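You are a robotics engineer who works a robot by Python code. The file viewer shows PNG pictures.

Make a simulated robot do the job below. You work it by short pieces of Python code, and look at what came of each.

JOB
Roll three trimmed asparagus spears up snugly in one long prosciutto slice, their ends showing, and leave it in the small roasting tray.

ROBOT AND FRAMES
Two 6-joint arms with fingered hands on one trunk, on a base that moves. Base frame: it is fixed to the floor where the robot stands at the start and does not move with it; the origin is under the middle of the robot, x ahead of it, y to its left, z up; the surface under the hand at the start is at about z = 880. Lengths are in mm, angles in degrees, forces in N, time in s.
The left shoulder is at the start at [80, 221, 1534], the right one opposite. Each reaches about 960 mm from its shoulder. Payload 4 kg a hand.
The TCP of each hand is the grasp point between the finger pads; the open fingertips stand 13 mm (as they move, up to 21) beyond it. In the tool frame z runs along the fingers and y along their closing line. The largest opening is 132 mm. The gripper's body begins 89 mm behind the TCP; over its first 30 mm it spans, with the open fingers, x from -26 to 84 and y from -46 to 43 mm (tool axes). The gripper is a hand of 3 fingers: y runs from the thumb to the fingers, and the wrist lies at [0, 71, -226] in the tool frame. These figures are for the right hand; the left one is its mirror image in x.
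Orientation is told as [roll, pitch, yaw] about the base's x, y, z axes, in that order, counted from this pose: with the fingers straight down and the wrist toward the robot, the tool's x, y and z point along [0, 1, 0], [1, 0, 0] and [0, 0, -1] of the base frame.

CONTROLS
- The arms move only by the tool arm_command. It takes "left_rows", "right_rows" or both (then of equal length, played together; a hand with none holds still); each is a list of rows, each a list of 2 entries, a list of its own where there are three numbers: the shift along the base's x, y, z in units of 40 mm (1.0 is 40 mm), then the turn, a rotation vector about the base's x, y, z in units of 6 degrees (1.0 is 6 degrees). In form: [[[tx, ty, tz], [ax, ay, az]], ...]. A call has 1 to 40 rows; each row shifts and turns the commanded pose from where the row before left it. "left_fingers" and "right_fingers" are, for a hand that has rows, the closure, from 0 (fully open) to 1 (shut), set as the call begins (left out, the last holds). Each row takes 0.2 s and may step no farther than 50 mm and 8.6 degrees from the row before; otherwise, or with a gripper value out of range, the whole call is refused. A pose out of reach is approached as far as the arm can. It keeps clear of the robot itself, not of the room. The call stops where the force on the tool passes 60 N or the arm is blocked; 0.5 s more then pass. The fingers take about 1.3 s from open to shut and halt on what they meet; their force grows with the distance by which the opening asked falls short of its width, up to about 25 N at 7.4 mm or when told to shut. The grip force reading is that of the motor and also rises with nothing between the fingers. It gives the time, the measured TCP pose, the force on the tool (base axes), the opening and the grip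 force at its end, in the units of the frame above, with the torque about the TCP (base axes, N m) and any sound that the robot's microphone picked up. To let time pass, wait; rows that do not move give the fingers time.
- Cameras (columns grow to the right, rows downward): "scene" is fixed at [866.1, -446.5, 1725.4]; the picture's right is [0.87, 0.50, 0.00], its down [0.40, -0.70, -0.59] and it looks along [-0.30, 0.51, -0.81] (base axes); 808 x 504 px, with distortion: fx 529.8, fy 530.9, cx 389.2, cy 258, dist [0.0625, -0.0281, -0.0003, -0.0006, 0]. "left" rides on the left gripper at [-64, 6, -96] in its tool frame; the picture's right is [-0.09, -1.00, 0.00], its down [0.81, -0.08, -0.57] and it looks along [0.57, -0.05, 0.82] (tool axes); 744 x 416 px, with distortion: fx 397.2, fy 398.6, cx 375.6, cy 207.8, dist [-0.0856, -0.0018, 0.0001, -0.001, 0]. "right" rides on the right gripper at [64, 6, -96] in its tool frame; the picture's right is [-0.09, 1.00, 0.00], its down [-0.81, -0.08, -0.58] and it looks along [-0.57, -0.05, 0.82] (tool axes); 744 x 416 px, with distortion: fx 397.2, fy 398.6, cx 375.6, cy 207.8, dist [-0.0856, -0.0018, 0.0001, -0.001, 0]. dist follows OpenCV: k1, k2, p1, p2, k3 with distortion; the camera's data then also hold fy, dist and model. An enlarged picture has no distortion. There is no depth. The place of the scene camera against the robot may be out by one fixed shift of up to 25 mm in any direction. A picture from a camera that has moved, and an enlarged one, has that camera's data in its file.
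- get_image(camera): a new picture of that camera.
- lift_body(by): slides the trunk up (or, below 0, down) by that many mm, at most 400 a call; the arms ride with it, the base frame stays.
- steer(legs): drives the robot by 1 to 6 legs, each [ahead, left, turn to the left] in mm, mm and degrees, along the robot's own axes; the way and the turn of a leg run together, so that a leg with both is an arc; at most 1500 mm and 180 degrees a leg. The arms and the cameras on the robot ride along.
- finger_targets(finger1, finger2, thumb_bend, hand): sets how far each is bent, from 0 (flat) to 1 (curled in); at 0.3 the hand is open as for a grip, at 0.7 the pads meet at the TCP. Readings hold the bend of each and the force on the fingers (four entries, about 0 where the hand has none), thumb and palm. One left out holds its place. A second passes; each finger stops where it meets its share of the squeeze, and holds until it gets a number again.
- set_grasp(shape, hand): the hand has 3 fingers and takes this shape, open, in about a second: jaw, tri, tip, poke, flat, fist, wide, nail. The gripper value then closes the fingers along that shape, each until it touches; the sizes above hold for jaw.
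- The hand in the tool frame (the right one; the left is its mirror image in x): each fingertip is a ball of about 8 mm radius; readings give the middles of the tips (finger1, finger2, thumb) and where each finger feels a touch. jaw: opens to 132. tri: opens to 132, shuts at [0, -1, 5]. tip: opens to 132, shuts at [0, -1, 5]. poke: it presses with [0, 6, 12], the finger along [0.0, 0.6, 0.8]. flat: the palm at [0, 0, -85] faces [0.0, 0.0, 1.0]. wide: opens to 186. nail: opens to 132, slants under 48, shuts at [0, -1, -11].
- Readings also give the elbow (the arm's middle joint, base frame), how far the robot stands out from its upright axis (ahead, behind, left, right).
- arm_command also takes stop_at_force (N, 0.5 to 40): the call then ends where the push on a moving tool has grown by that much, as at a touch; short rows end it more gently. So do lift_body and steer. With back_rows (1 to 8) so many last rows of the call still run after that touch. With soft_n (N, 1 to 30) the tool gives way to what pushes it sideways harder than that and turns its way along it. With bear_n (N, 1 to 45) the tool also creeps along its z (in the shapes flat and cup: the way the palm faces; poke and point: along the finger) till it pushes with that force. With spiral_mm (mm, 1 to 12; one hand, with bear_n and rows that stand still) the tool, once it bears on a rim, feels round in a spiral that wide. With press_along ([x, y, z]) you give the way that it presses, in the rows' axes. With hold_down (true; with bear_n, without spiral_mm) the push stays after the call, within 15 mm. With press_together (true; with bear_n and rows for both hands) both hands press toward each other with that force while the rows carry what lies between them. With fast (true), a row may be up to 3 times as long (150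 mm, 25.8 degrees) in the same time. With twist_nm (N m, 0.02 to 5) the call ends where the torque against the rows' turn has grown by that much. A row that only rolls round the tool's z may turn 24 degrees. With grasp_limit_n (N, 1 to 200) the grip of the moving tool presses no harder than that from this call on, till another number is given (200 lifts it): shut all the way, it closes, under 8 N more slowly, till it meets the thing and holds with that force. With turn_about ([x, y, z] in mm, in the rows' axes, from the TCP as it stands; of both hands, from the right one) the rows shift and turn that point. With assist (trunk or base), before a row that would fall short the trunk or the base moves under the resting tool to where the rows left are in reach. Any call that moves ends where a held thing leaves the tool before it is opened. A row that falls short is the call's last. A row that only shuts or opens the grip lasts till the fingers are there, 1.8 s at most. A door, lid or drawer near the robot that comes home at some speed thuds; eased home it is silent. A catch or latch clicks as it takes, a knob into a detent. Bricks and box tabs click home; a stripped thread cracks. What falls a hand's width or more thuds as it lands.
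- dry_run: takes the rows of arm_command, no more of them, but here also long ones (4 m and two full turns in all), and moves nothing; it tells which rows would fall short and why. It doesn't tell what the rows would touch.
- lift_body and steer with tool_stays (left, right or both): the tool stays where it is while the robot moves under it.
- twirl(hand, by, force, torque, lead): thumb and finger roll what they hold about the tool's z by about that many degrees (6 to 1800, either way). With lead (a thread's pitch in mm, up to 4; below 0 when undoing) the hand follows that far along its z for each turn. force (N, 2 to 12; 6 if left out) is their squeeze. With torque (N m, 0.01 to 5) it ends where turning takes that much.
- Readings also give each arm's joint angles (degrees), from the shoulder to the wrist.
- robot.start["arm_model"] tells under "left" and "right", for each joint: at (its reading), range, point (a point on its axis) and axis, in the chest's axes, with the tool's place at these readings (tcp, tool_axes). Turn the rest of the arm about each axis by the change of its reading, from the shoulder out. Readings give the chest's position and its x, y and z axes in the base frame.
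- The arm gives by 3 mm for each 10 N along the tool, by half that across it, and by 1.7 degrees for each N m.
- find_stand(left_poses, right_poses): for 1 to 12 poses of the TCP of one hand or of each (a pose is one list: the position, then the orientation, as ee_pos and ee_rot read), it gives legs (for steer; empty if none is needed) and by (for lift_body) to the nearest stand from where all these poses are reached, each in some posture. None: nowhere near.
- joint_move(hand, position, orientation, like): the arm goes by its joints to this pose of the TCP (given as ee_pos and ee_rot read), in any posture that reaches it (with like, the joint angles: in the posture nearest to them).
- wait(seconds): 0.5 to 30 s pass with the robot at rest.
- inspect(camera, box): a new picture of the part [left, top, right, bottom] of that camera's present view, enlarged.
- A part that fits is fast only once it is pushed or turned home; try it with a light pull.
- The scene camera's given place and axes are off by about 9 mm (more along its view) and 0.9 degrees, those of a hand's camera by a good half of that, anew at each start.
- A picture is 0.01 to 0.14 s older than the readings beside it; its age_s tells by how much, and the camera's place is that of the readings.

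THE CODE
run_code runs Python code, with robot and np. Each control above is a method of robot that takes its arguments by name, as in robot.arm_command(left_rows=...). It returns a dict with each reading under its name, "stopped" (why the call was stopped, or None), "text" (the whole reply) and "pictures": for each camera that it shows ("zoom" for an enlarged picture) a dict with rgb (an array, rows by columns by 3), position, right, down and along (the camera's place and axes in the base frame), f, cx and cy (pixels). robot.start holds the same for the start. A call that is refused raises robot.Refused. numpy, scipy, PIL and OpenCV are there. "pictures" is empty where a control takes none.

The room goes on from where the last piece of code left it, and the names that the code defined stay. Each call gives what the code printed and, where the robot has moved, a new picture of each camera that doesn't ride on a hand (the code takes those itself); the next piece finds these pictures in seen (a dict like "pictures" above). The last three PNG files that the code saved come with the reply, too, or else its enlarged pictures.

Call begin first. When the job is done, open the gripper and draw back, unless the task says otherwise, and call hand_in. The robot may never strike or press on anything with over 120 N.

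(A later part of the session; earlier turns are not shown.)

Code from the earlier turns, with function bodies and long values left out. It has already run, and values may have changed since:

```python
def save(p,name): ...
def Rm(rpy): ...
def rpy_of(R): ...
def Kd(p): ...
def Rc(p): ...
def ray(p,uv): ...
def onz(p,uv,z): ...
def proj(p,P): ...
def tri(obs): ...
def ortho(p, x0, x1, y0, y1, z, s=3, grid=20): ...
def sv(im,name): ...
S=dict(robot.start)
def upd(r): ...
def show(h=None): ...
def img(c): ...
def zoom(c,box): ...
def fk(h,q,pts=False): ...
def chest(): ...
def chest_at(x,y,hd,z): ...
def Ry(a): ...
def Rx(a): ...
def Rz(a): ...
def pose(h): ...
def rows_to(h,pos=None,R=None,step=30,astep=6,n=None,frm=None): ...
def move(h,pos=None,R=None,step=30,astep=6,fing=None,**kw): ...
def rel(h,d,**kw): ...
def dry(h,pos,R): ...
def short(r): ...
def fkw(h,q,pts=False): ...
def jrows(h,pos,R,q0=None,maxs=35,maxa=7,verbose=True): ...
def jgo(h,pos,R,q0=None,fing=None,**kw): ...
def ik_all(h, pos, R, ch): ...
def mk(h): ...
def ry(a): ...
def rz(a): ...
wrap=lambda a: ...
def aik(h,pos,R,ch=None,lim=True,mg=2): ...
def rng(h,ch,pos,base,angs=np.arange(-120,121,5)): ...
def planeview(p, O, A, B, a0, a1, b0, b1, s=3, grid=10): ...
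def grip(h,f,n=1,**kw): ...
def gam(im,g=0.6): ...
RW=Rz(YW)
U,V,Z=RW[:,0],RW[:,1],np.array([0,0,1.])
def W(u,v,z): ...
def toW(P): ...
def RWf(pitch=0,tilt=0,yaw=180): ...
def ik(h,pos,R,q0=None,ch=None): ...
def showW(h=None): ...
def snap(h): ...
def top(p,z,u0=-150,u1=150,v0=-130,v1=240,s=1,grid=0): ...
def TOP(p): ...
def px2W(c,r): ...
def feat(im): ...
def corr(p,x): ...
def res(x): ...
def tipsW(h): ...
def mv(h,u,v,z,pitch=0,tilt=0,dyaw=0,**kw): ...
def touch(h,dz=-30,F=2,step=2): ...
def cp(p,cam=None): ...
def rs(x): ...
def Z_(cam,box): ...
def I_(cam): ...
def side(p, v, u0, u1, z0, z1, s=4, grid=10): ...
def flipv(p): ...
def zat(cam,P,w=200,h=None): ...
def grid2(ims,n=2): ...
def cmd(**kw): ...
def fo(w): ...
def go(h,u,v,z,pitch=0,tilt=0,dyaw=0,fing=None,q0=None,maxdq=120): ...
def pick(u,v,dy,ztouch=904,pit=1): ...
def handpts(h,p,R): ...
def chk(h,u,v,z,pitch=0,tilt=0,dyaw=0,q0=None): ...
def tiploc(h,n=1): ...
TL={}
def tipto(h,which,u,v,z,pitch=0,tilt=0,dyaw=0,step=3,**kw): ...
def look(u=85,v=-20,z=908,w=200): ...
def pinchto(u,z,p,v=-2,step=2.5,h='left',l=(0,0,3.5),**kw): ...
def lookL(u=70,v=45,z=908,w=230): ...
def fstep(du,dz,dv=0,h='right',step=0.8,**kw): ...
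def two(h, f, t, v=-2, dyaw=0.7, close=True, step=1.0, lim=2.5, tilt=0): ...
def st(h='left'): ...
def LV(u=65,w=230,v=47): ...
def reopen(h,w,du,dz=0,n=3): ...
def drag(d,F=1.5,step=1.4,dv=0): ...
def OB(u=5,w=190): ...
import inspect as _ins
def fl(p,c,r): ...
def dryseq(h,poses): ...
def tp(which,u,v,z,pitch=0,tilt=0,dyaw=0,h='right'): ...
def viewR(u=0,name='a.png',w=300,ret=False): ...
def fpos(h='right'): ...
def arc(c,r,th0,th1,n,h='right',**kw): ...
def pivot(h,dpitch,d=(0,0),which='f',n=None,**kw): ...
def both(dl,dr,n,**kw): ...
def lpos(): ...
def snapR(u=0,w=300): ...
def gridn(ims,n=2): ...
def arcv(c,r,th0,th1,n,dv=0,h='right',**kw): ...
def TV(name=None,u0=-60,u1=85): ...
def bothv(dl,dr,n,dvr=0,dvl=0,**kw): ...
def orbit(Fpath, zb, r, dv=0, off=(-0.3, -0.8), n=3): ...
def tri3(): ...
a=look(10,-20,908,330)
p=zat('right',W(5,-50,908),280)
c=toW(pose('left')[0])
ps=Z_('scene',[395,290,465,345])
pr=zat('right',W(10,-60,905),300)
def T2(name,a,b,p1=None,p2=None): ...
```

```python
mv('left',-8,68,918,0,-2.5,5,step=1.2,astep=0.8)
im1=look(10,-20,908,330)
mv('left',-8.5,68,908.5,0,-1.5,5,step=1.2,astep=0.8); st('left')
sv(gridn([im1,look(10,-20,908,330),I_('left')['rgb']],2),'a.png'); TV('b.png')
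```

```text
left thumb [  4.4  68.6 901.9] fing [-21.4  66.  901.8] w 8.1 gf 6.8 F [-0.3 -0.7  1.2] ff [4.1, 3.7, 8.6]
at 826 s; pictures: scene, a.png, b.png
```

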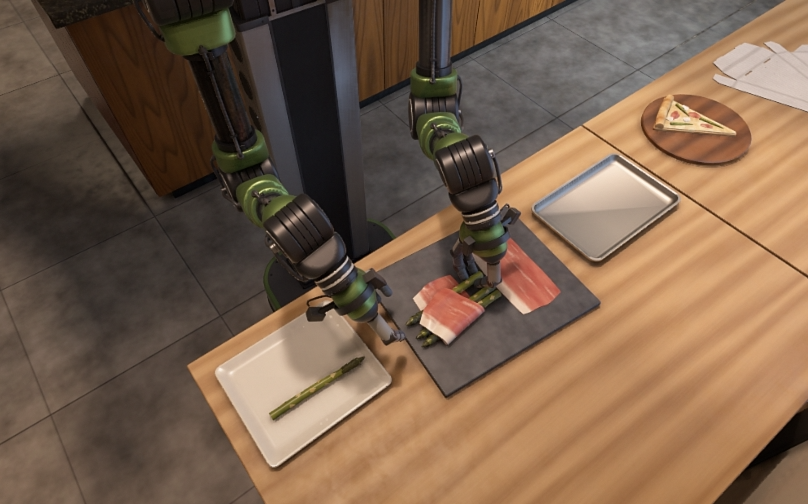

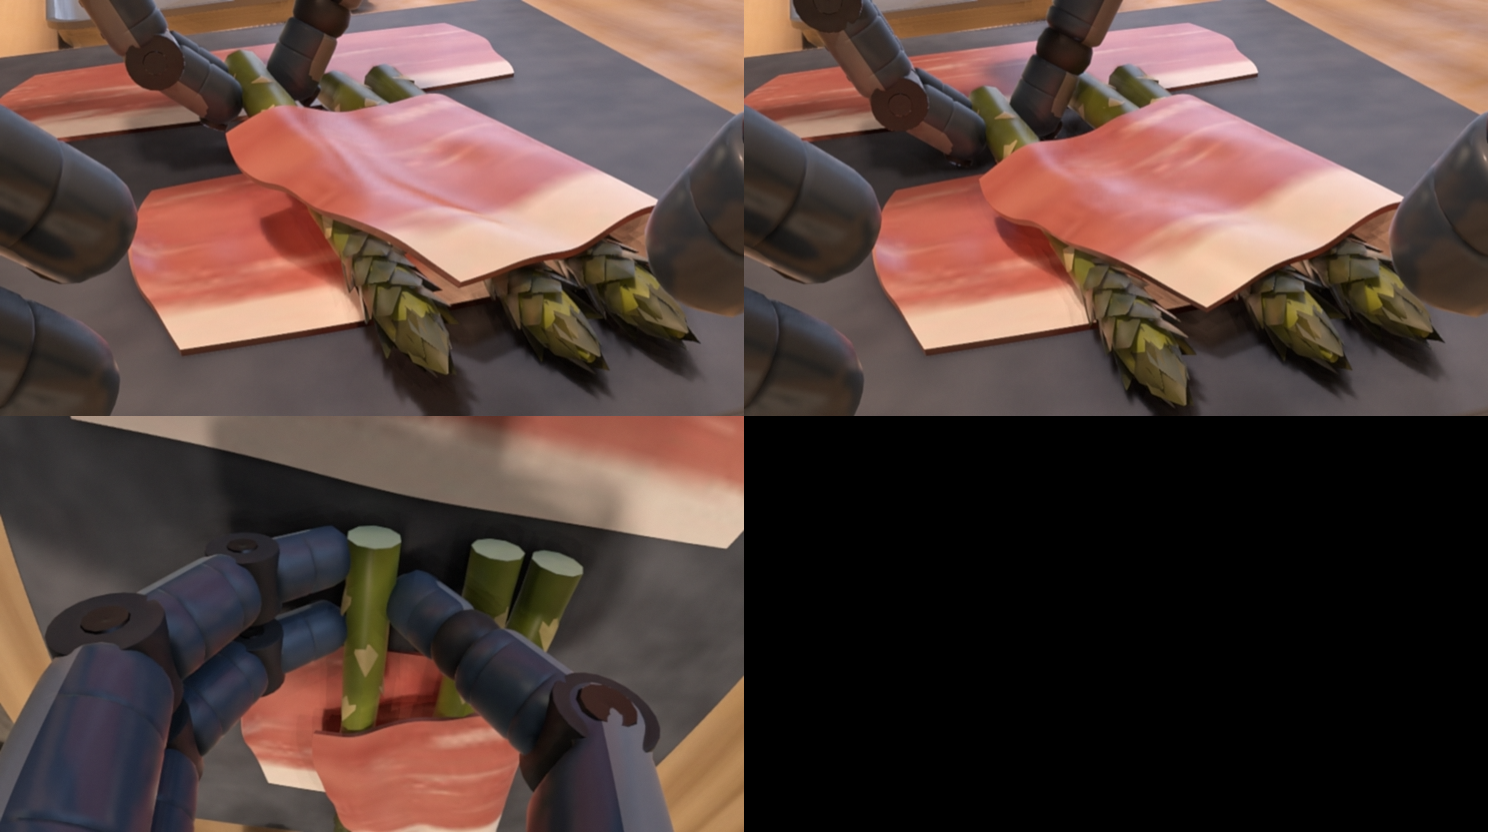

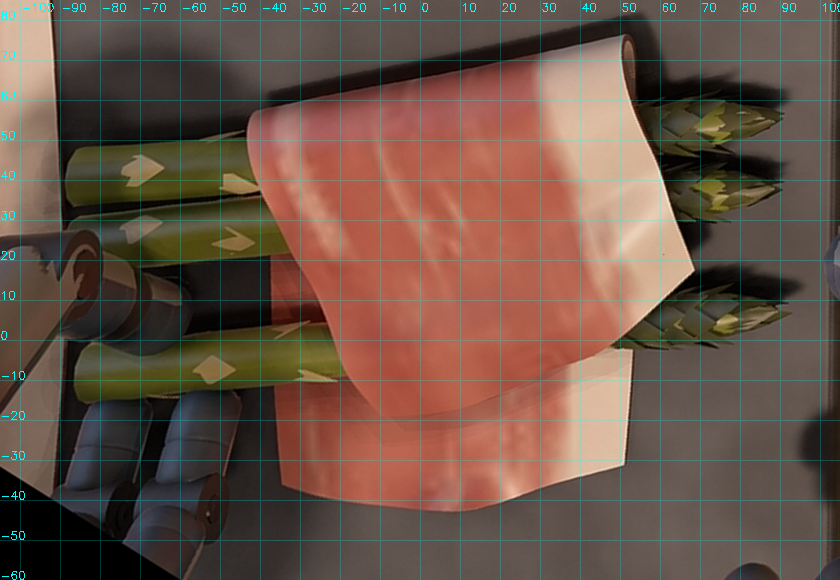

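```python
mv('right',60,-95,970,0,10,-5,step=14,fing=0)
mv('right',120,-40,960,3,0,4,step=14)
TL['right']=tiploc('right')
tipto('right','f',49,-25,930,3,0,5,step=8)
tipto('right','f',49,-25,920,3,0,5,step=3)
touch('right',-6,1.2,1); st('right')
def dragT(du,dv,dyaw,F=1.5,n=20,h='right'):
    p,R=pose(h);L=tiploc(h);l=(L[0]+L[1])/2
    r=cmd(**{h+'_rows':[[list((U*du+V*dv)/n/40),list(Z*dyaw/n/6)]]*n},turn_about=list(R@l),bear_n=F,press_along=[0,0,-1]);st(h);return r
dragT(-26,11,-18,F=1.6,n=22)
TV('b.png'); sv(gridn([flipv(I_('right')),I_('left')['rgb']],2),'c.png')
```

```text
NOTE: ["stopped in row 4 (right hand): the force on the tool changed by as much as was asked; the commanded pose now lies on the row's line, as far along as the tool go"]
right thumb [195.9 -12.9 911.1] fing [ 47.6 -24.7 918.1] w 130.7 gf 0.1 F [0.4 0.8 2. ] ff [0.0, 0.1, 0.0]
right thumb [168.3 -47.5 910.6] fing [ 23.4 -13.7 916.9] w 130.1 gf 0.2 F [ 0.1 -0.5  1.6] ff [0.0, 0.0, 0.0]
at 839 s; pictures: scene, b.png, c.png
```

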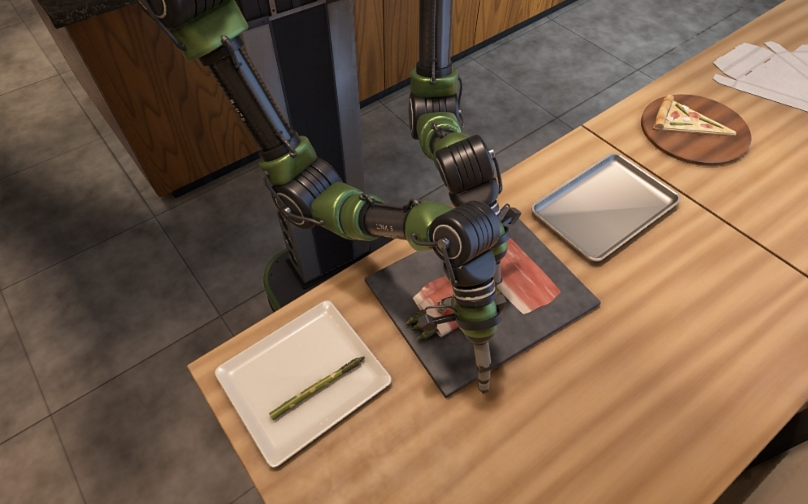

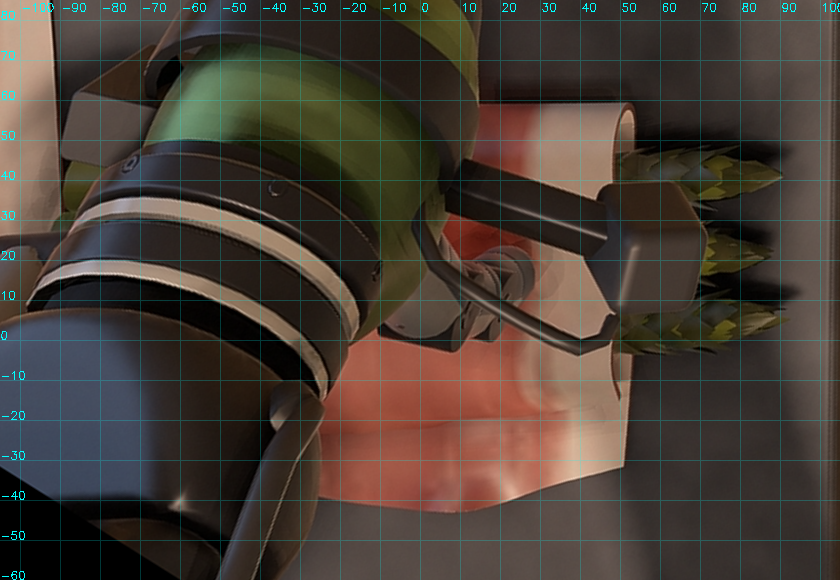

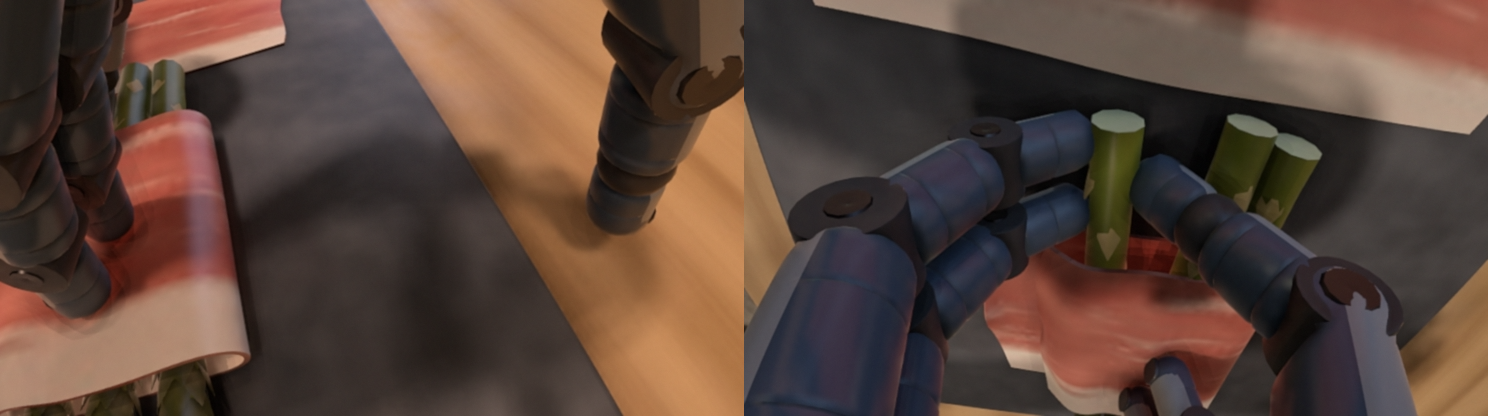

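```python
mv('left',-5,68,908.5,0,-0.7,1,step=0.6,astep=0.5); st('left')
rel('right',[0,0,25],step=5)
mv('right',60,-80,970,0,12,-8,step=15)
mv('right',-5,-118,950,-8,28,-12,step=14,astep=4,fing=fo(64))
a=look(10,-20,908,330); sv(a,'a.png')
p=zat('right',W(5,-46,908),280)
sv(side(p,-45,-45,65,880,940,s=7,grid=5),'c.png'); TV('b.png')
```

```text
left thumb [  8.4  68.5 904.3] fing [-18.4  67.7 902.8] w 8.5 gf 7.0 F [0.1 0.5 0.4] ff [4.1, 3.2, 7.8]
at 846 s; pictures: scene, a.png, c.png, b.png
```

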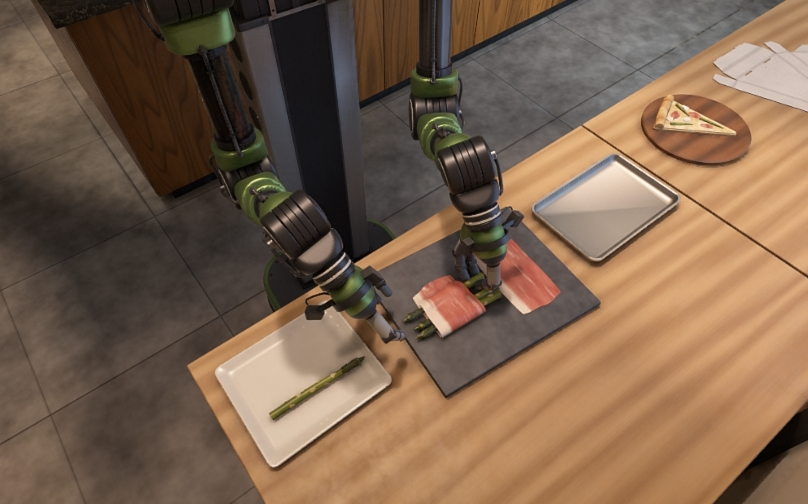

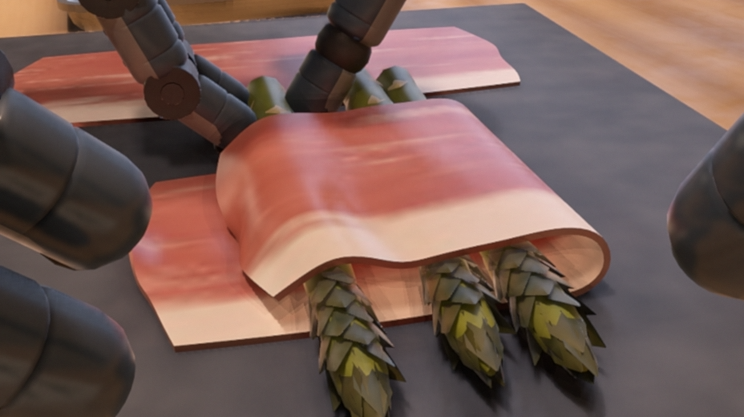

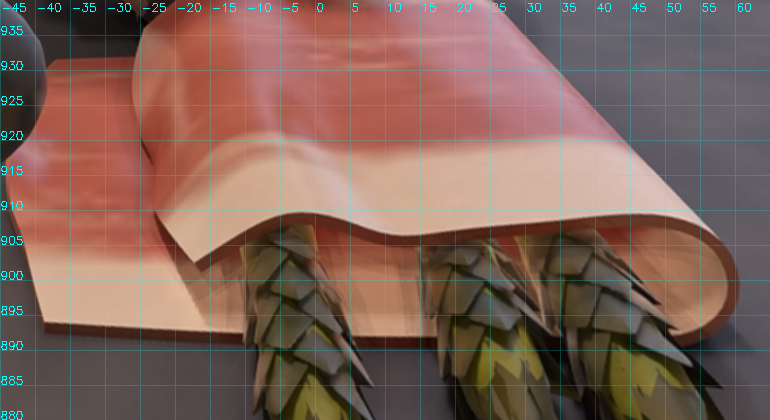

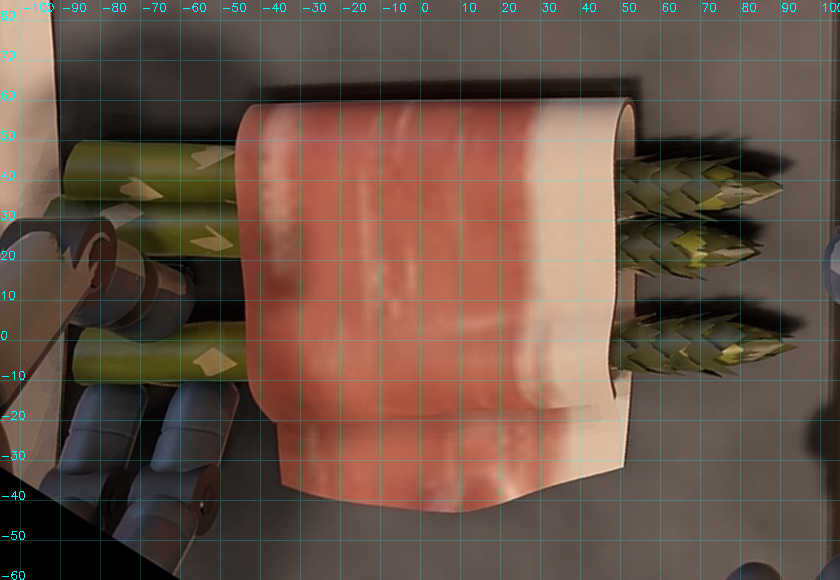

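```python
TL['right']=tiploc('right')
mv('right',-10,-100,960,-15,25,-8,step=12)
for P,R in [tp('f',-45,-40,945,-38,18),tp('f',-30,-6,932,-38,0),tp('f',-9,-6,922,-38,0)]: move('right',P,R,step=10,astep=4)
touch('right',-9,1.5,1); st('right')
r=robot.wait(seconds=0.6); upd(r); print(np.array(S['right_mean force'])@RW)
ims=tri3()
arcv((-5.5,901.5),14.6,15,45,8); ims+=tri3()
arcv((-5.5,901.5),14.6,45,68,7); ims+=tri3()
sv(gridn(ims,2),'a.png'); TV('b.png'); sv(flipv(I_('right')),'c.png')
```

```text
NOTE: ["stopped in row 8 (right hand): the force on the tool changed by as much as was asked; the commanded pose now lies on the row's line, as far along as the tool go"]
right thumb [ 54.6  -5.5 968.3] fing [ -8.9  -5.2 917.9] w 64.1 gf 0.0 F [ 0.3 -0.3  0.2] ff [0.1, 0.1, 0.1]
[0.4 0.1 0.3]
f [-18.5 911.8] F [-1.1  0.3  1.3] ff [0.0, 0.0]
f [-16.9 907.6] F [-2.5 -0.5  3.3] ff [0.0, 0.0]
at 863 s; pictures: scene, a.png, b.png, c.png
```

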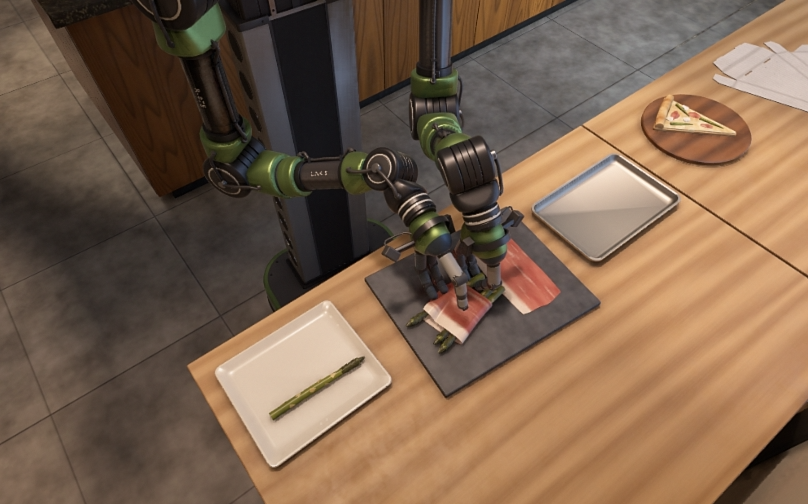

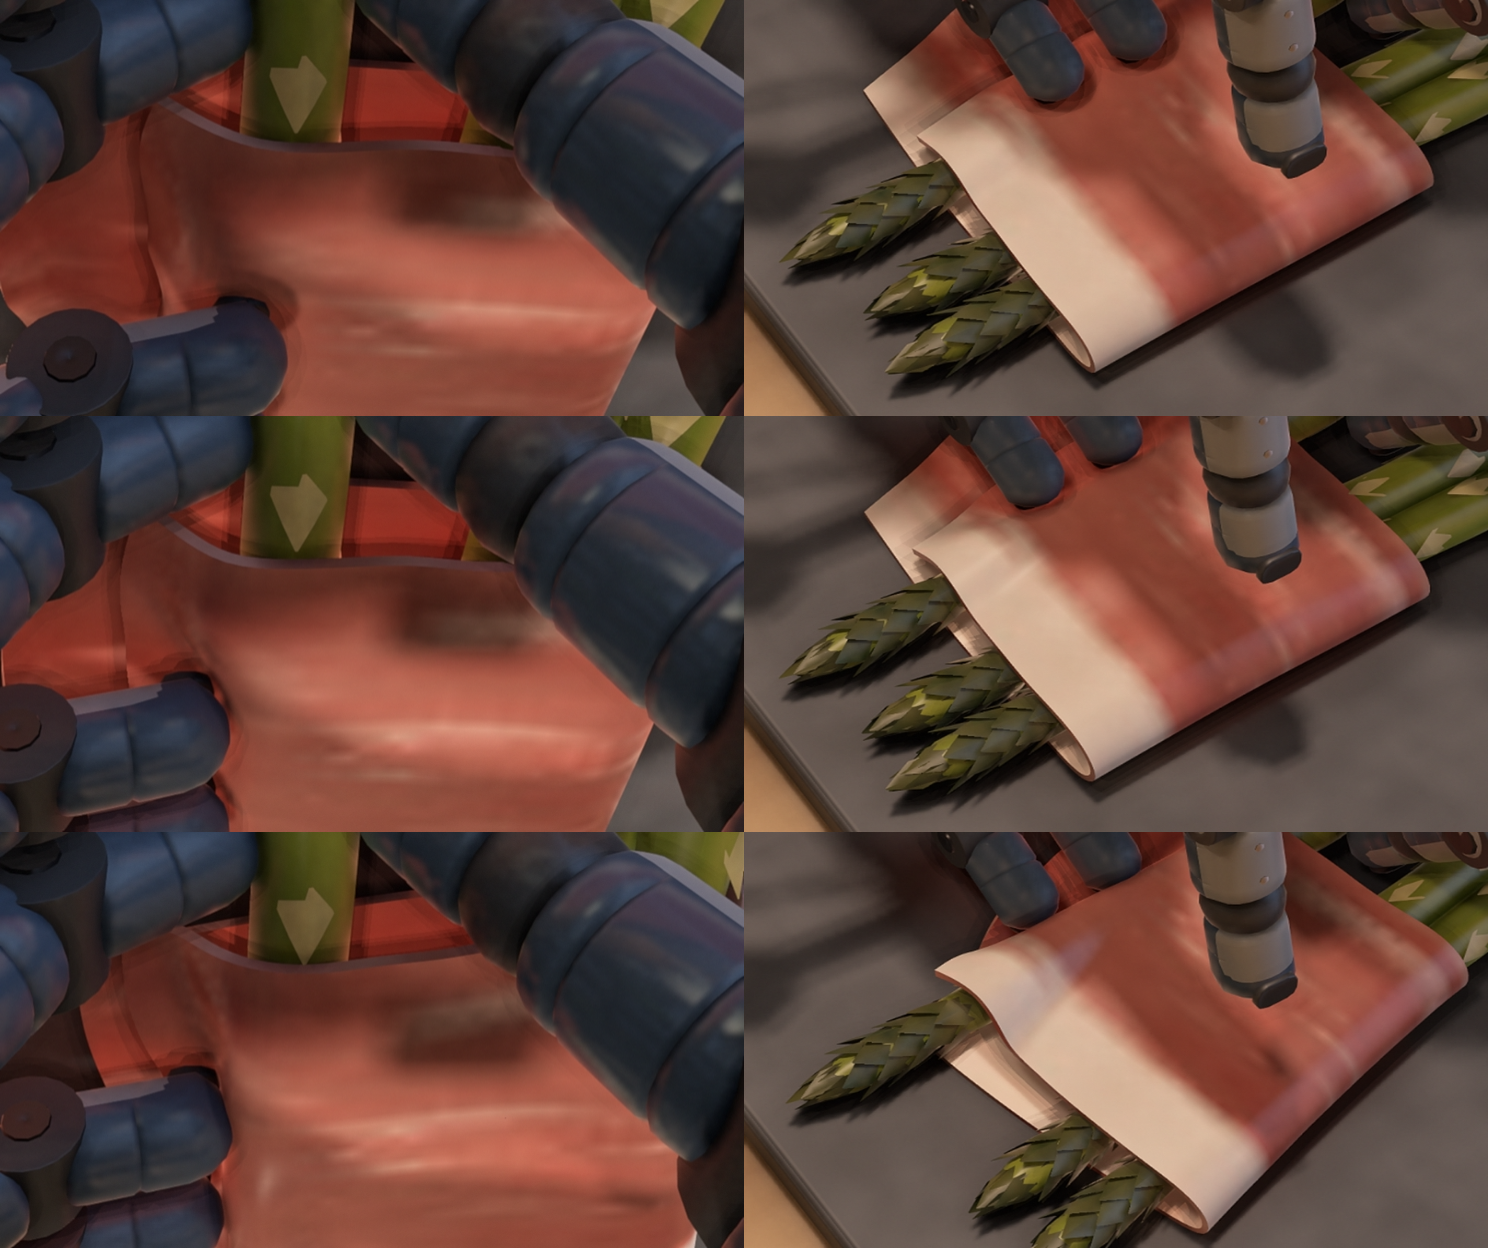

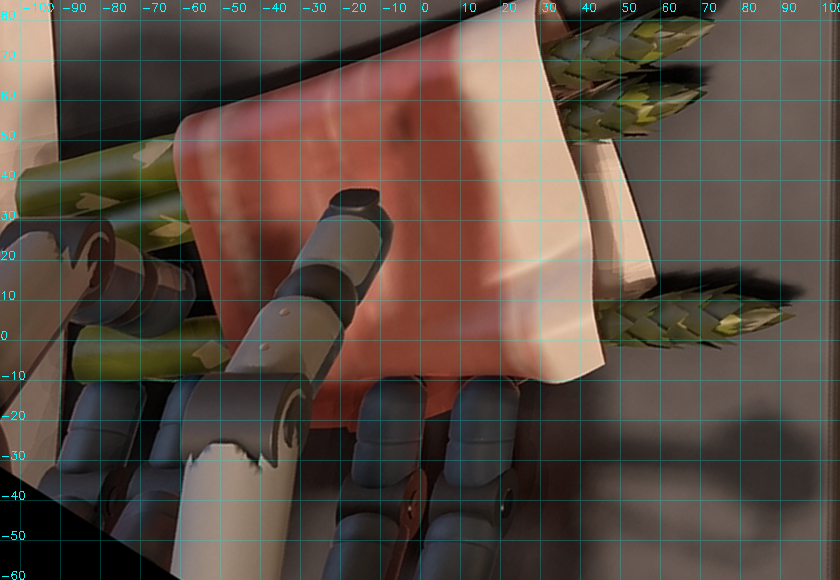

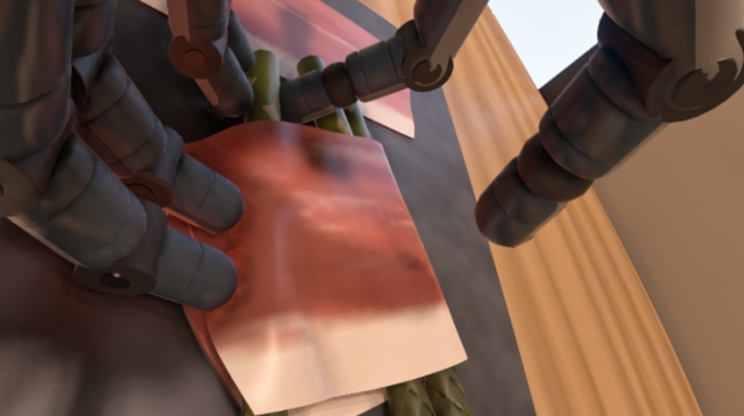

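```python
fstep(-4,3,step=1); fstep(-14,22,step=5)
mv('right',-40,-70,975,-30,18,-5,step=14,astep=4)
mv('right',5,-125,950,-5,28,-12,step=14,astep=4)
a=look(20,-20,905,380); sv(a,'a.png')
ps=Z_('scene',[370,235,570,385]); sv(top(ps,897,-110,120,-110,210,s=3,grid=20),'b.png')
sv(I_('left')['rgb'],'c.png'); st('left')
```

```text
fing [-19.6  -6.4 909. ] F [ 0.9 -0.6 -0.3] ff [0.1, 0.0]
fing [-32.9  -6.  931.6] F [ 0.1 -0.  -0.1] ff [0.1, 0.0]
left thumb [  8.4  68.6 903.2] fing [-18.3  68.1 902.8] w 8.5 gf 7.2 F [ 0.5 -0.2  0.3] ff [3.8, 2.7, 6.5]
at 871 s; pictures: scene, a.png, b.png, c.png
```

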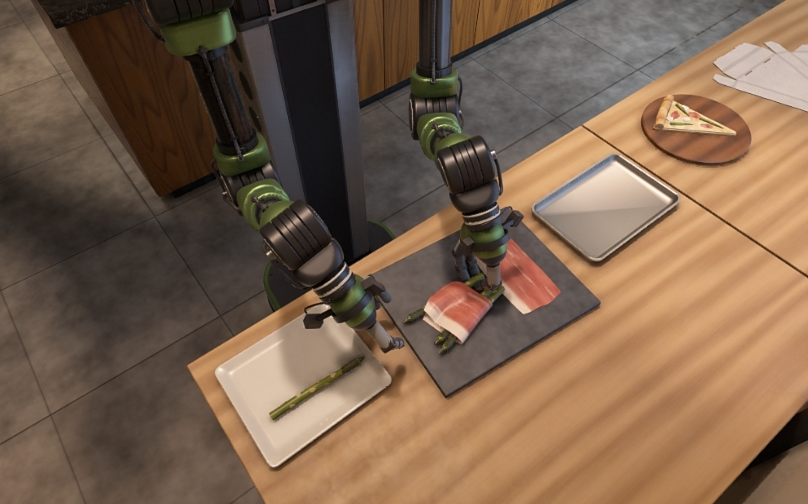

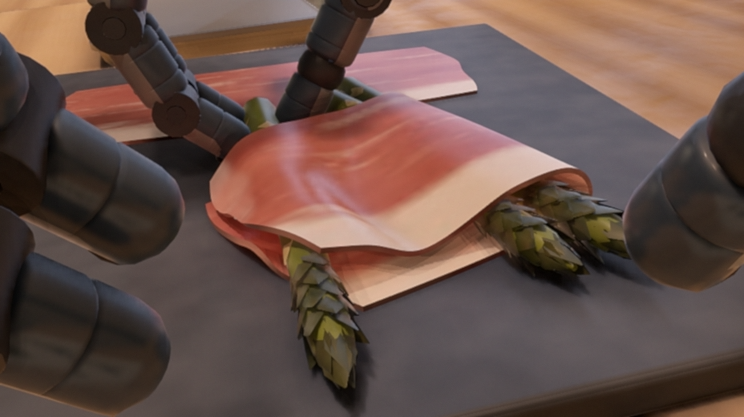

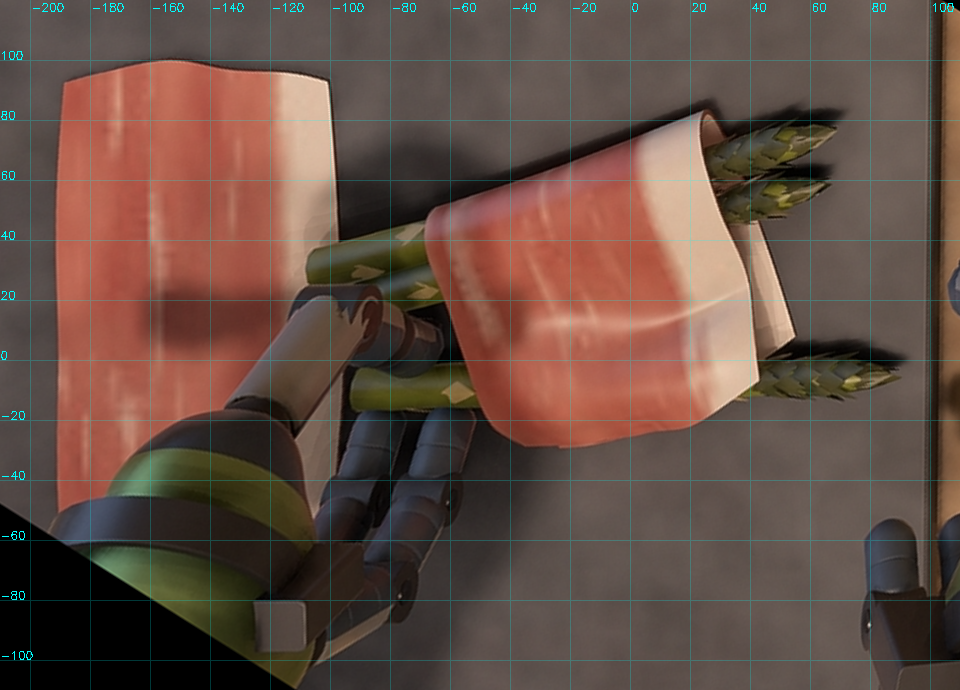

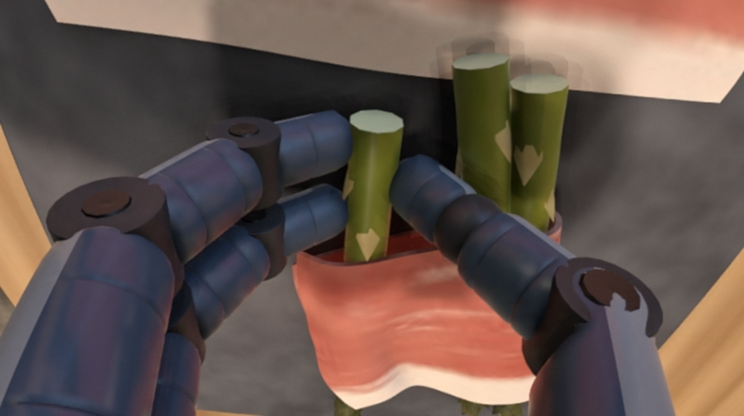

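```python
rel('left',[0,0,3],step=1)
mv('right',20,-110,975,-3,15,-5,step=14,astep=4,fing=0)
TL['right']=tiploc('right')
print(dryseq('right',[tp('t',98,-50,945,2,0),tp('t',95,-12,903,2,0),tp('t',62,-30,903,2,0)]))
move('right',*tp('t',100,-50,950,1,0),step=14,astep=4)
move('right',*tp('t',97,-12,930,1,0),step=10,astep=4)
move('right',*tp('t',94,-12,903.5,1,0),step=4,astep=4); st('right')
TV('a.png',-60,110)
move('right',*tp('t',88,-12,903.5,1,0),step=1.2)
move('right',*tp('t',76,-20,903.5,1,0),step=1.2); st('right')
TV('b.png',-60,110); sv(gridn([flipv(I_('right')),I_('left')['rgb']],2),'c.png')
```

```text
3 5 6 every row is in reach
right fingertips at the last pose, as now bent (base frame): [[605.0, 23.0, 906.0], [616.0, 45.0, 905.0], [742.0, -36.0, 902.0]]
right thumb [ 92.2 -10.8 904. ] fing [-56.4 -11.  906.8] w 131.0 gf 0.0 F [-0.3 -0.5  0.4] ff [0.0, 0.1, 0.0]
right thumb [ 76.9 -18.4 902.9] fing [-71.7 -17.8 904.4] w 131.6 gf 0.1 F [ 0.4 -0.  -0.7] ff [0.0, 0.0, 0.0]
at 882 s; pictures: scene, a.png, b.png, c.png
```

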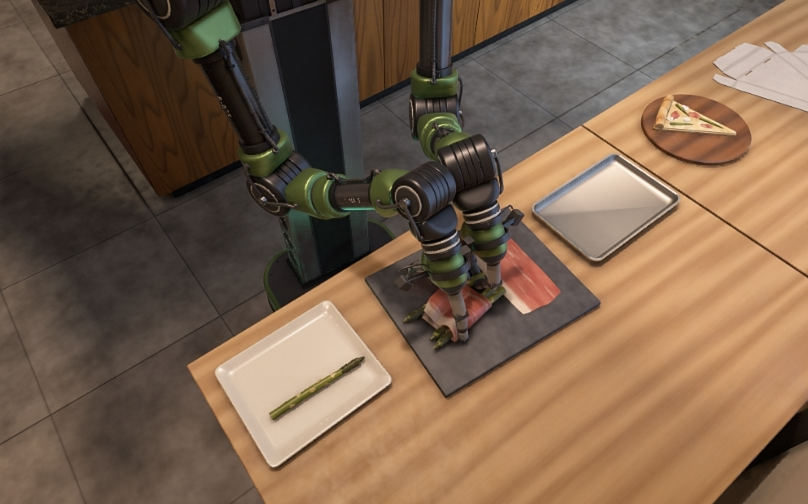

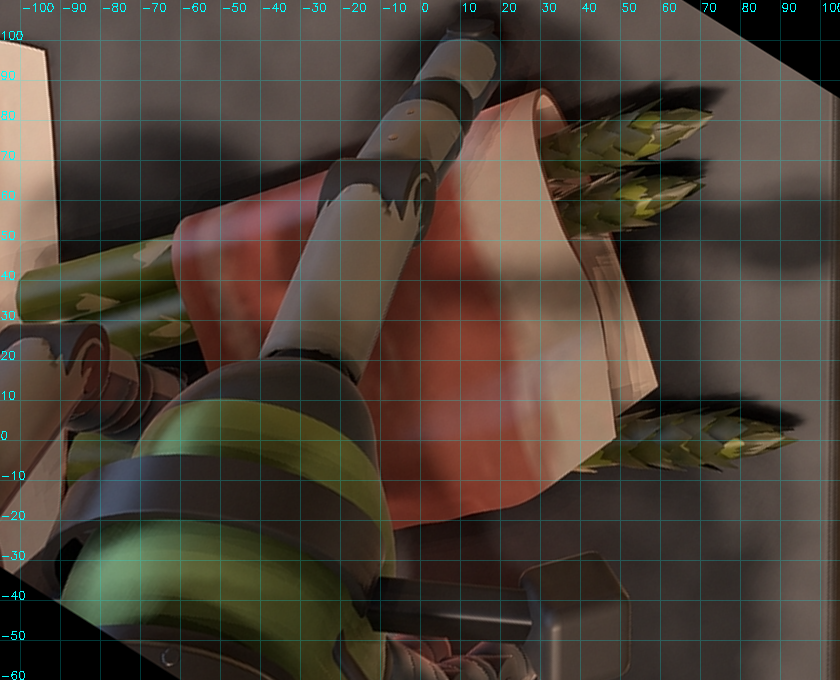

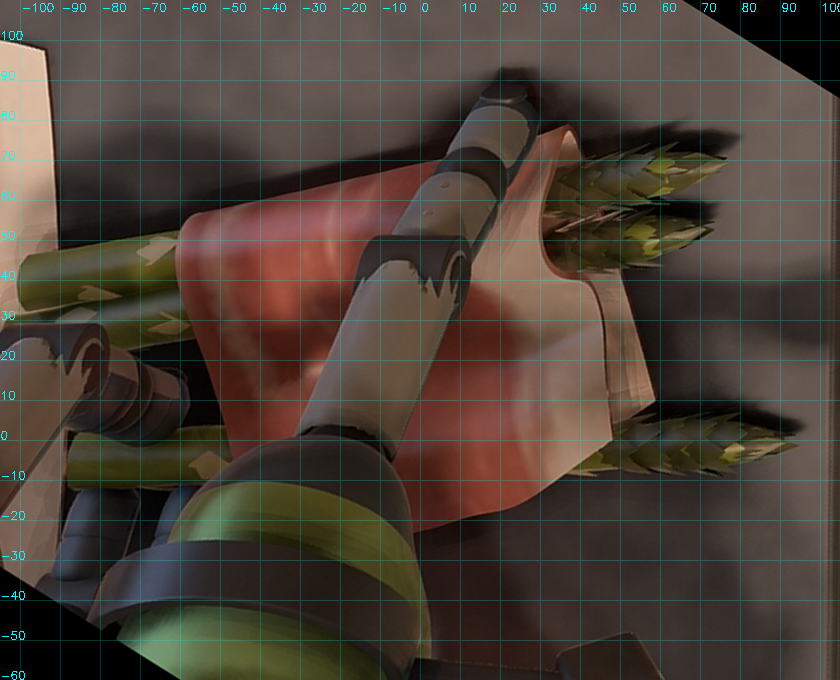

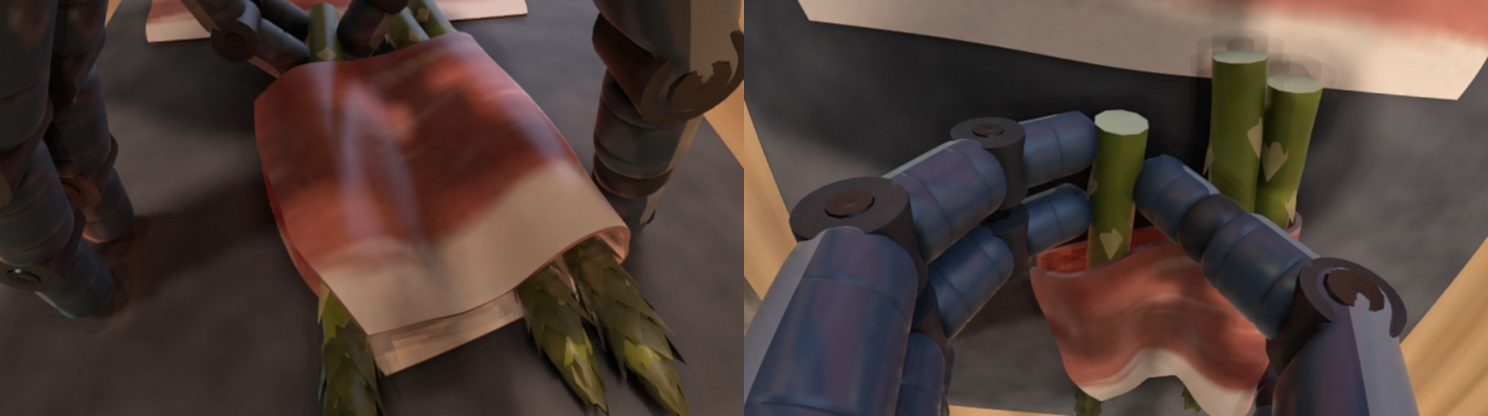

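```python
for j in robot.start['arm_model']['left']['joints'] if isinstance(robot.start['arm_model']['left'],dict) and 'joints' in robot.start['arm_model']['left'] else []: print(j['range'],end=' ')
print()
showW('left')
print(dryseq('left',[(W(-5,68,911),RWf(0,-0.7,180+d)) for d in (5,10,15,18)]))
ims=[]
for d in (6,11,15):
    mv('left',-5,68,911,0,-0.7,d,step=1,astep=0.7); ims.append(flipv(I_('right')))
showW('left'); ims.append(I_('left')['rgb'])
sv(gridn(ims,2),'a.png'); TV('b.png',-60,110)
```

```text
left W [ -6.   68.1 912.1] pitch,tilt,dyaw [-0.3 -0.7  0.9] F [ 0.5  0.1 -0.6] w 8.8 gf 6.8 ff [4.2, 3.0, 0.0, 0.0, 7.0, 0.0] J [ -26.8    8.5  115.2  -17.   -86.6 -156.9]
1 2 3 4 left hand would fall short: row 2, 3, 4 (row 2: the arm would meet the other arm; short by 0.0 mm and 4.0 degrees; the last pose is in reach with the trunk moved by -100.0 mm; with assist the robot looks for a place from which the rows are in reach)
left fingertips at the last pose, as now bent (base frame): [[719.0, 95.0, 906.0], [714.0, 72.0, 906.0], [742.0, 79.0, 906.0]]
left W [ -4.8  67.5 910.9] pitch,tilt,dyaw [-0.1 -0.7  6.3] F [-0.2 -0.3 -0.2] w 8.7 gf 7.2 ff [3.9, 3.1, 0.0, 0.1, 6.7, 0.1] J [ -27.5    9.2  114.2  -20.4  -88.2 -152. ]
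at 888 s; pictures: scene, a.png, b.png
```

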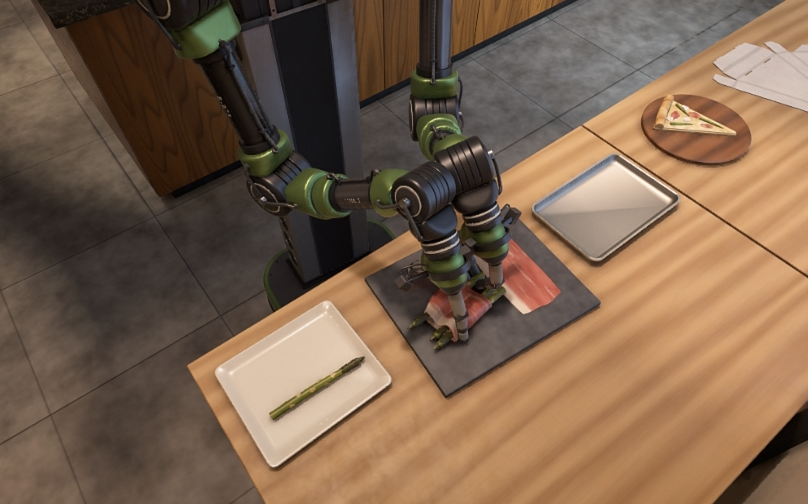

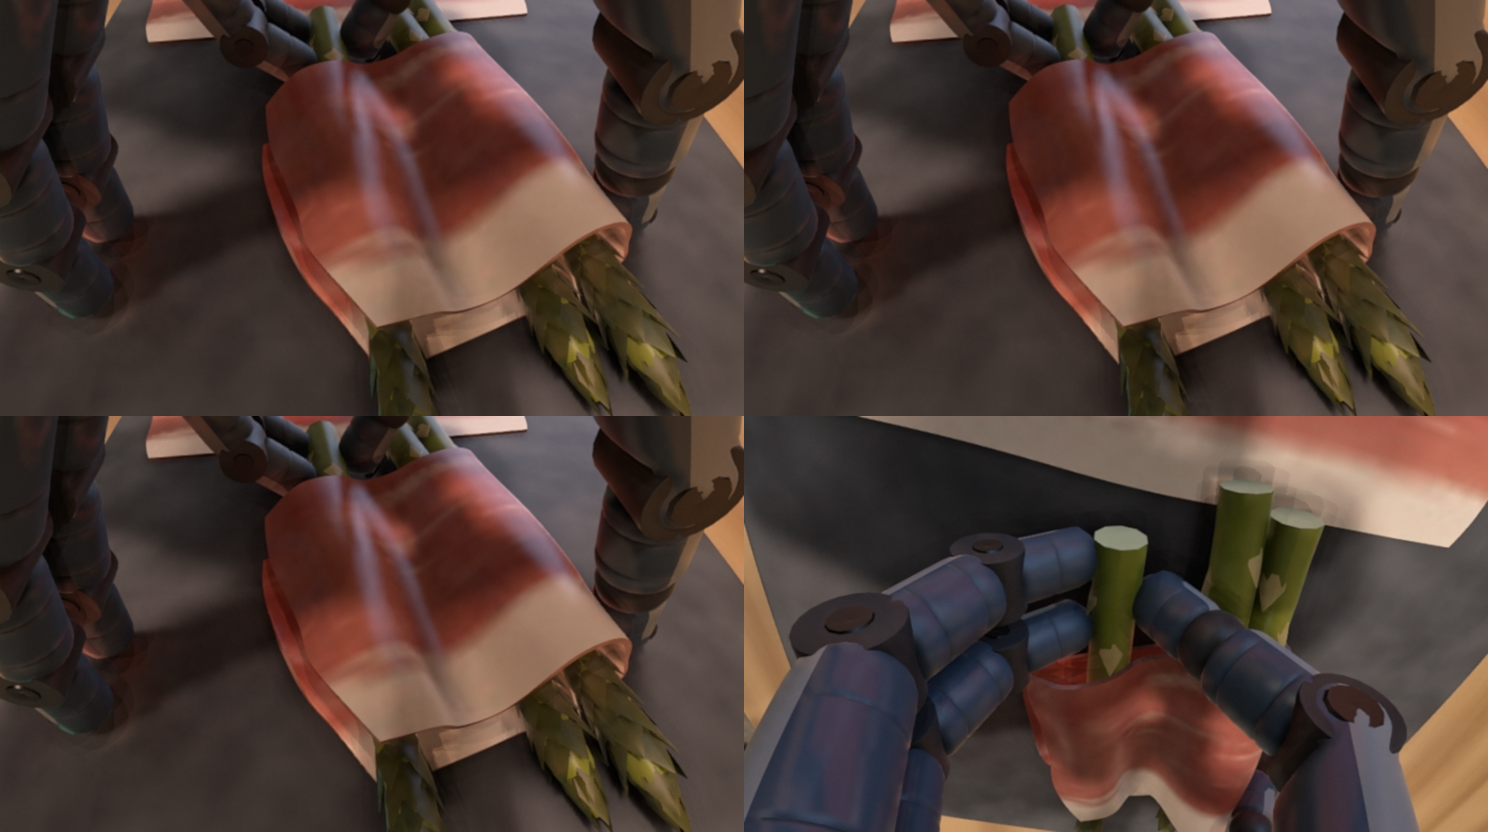

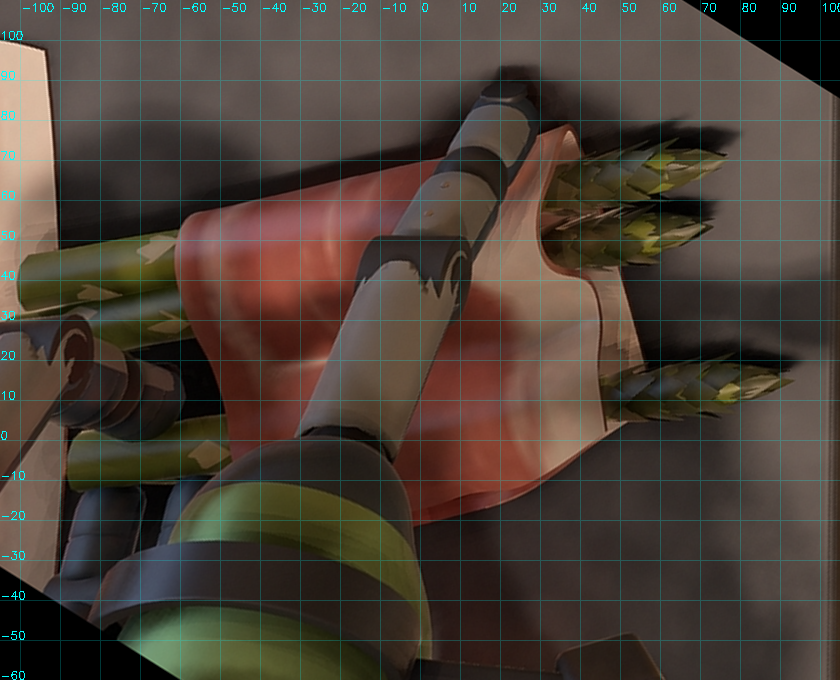

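```python
cmd(right_rows=[[list(U*2/40),[0,0,0]]]*5)
rel('right',[0,0,40],step=6)
mv('right',30,-90,975,-3,15,-5,step=14,astep=4)
mv('right',25,-120,950,-5,28,-5,step=14,astep=4)
a=look(25,-20,905,340); sv(a,'a.png'); TV('b.png',-60,110)
for d in (0,10,20): print(d,aik('right',W(100,0,920),RWf(3,0,180+d)),aik('left',W(0,68,910),RWf(0,0,180+d)))
print(robot.start['arm_model']['right'] if len(str(robot.start['arm_model']['right']))<1500 else str(robot.start['arm_model']['right'])[:1500])
```

```text
0 [array([ -21.9,   25.7,    0. ,   92.1,  -13.3,  -82.7, -160.5])] [array([ -26.1,    9.9,    0. ,  113. ,  -16.5,  -85.7, -158.4])]
10 [] [array([ -27.5,   10.8,    0. ,  111.8,  -23.1,  -88.7, -149.2]), array([-27.5,  10.8,   0. , 111.8, 156.9,  88.7,  30.8])]
20 [] [array([ -28.8,   12. ,    0. ,  110.2,  -29. ,  -92.5, -140.5]), array([-28.8,  12. ,   0. , 110.2, 151. ,  92.5,  39.5])]
{'at': [-2.42, 51.83, 0.0, 24.28, 1.72, -115.95, 2.61], 'range': [[-107.0, 107.0], [-66.0, 124.0], [0.0, 0.0], [2.0, 147.0], [-164.0, 164.0], [-115.0, 115.0], [-172.0, 172.0]], 'point': [[73.7, -221.0, 104.0], [74.1, -221.0, 0.4], [162.7, -217.2, -68.8], [392.8, -207.5, -200.3], [490.1, -203.4, -263.0], [715.9, -193.9, -318.0], [671.2, -193.9, -371.9]], 'axis': [[0.0039, 0.0001, -1.0], [0.0422, -0.9991, 0.0001], [0.0, 0.0, 0.0], [0.0422, -0.9991, 0.0001], [0.9708, 0.041, -0.2364], [0.0351, -0.999, -0.0291], [-0.6381, 0.0, -0.7699]], 'slides': [False, False, False, False, False, False, False], 'tcp': [646.6, -193.9, -544.0], 'tool_axes': [[-0.0001, 1.0, 0.0], [1.0, 0.0001, 0.0061], [0.0061, 0.0, -1.0]]}
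at 895 s; pictures: scene, a.png, b.png
```

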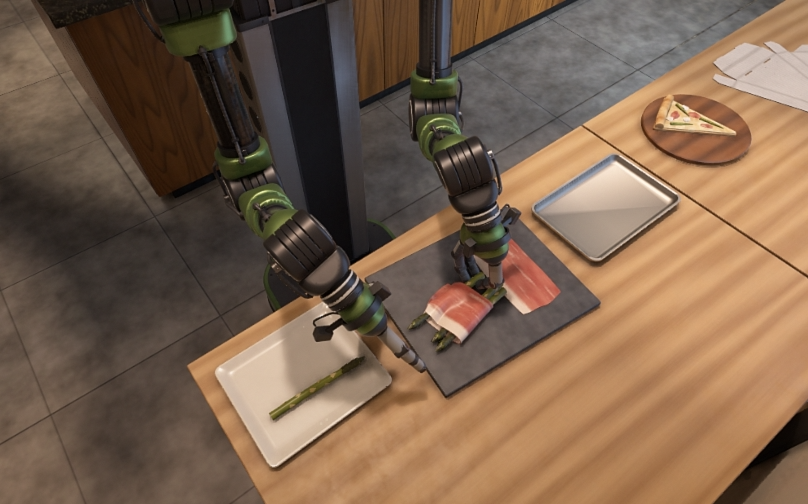

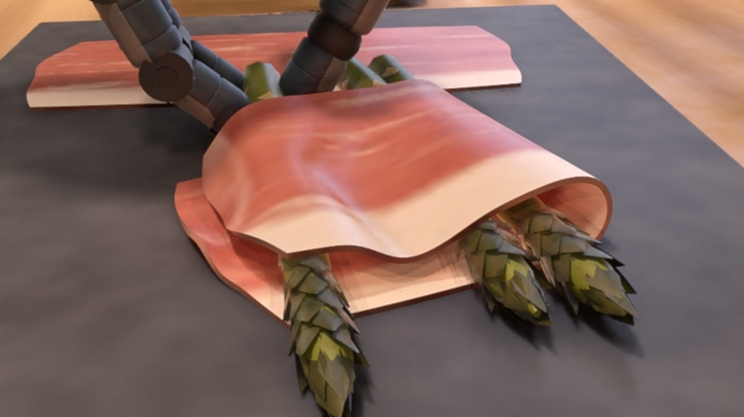

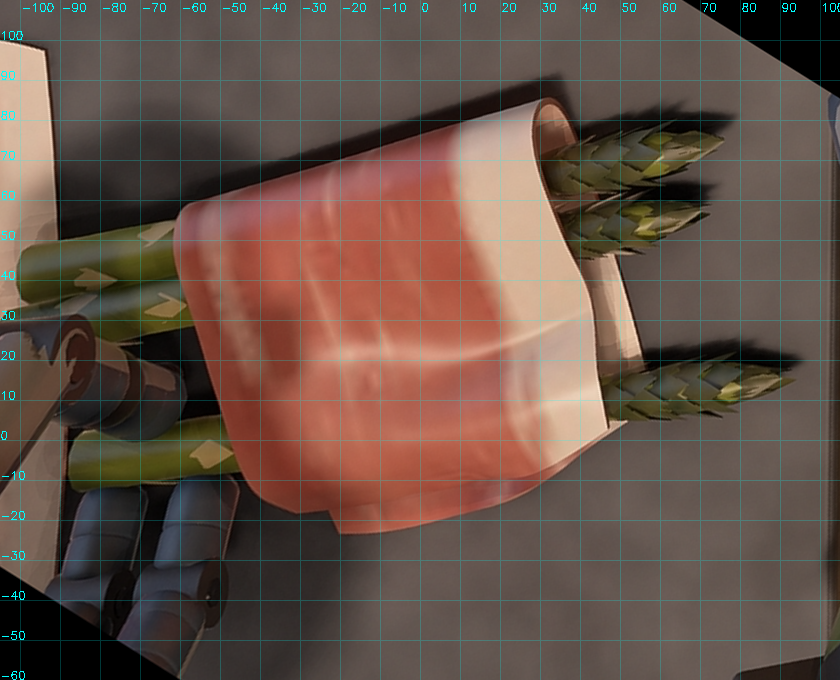

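```python
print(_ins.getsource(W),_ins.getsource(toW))
ims=[]
for d in (10,14,17):
    mv('left',-5,68,910,0,-0.7,d,step=1,astep=0.6); ims.append(look(25,-20,905,340))
mv('left',-5,68,908.3,0,-0.5,17,step=1,astep=0.6); ims.append(look(25,-20,905,340))
showW('left'); st('left')
sv(gridn(ims,2),'a.png'); TV('b.png',-60,110)
```

```text
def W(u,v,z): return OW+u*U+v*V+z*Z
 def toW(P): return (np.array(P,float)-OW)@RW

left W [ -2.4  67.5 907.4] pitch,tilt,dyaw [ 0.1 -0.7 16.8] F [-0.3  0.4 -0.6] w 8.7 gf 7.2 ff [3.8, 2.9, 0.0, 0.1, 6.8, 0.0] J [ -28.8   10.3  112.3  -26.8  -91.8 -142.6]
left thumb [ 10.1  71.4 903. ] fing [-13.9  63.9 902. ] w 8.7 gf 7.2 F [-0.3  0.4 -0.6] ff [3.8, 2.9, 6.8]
at 901 s; pictures: scene, a.png, b.png
```

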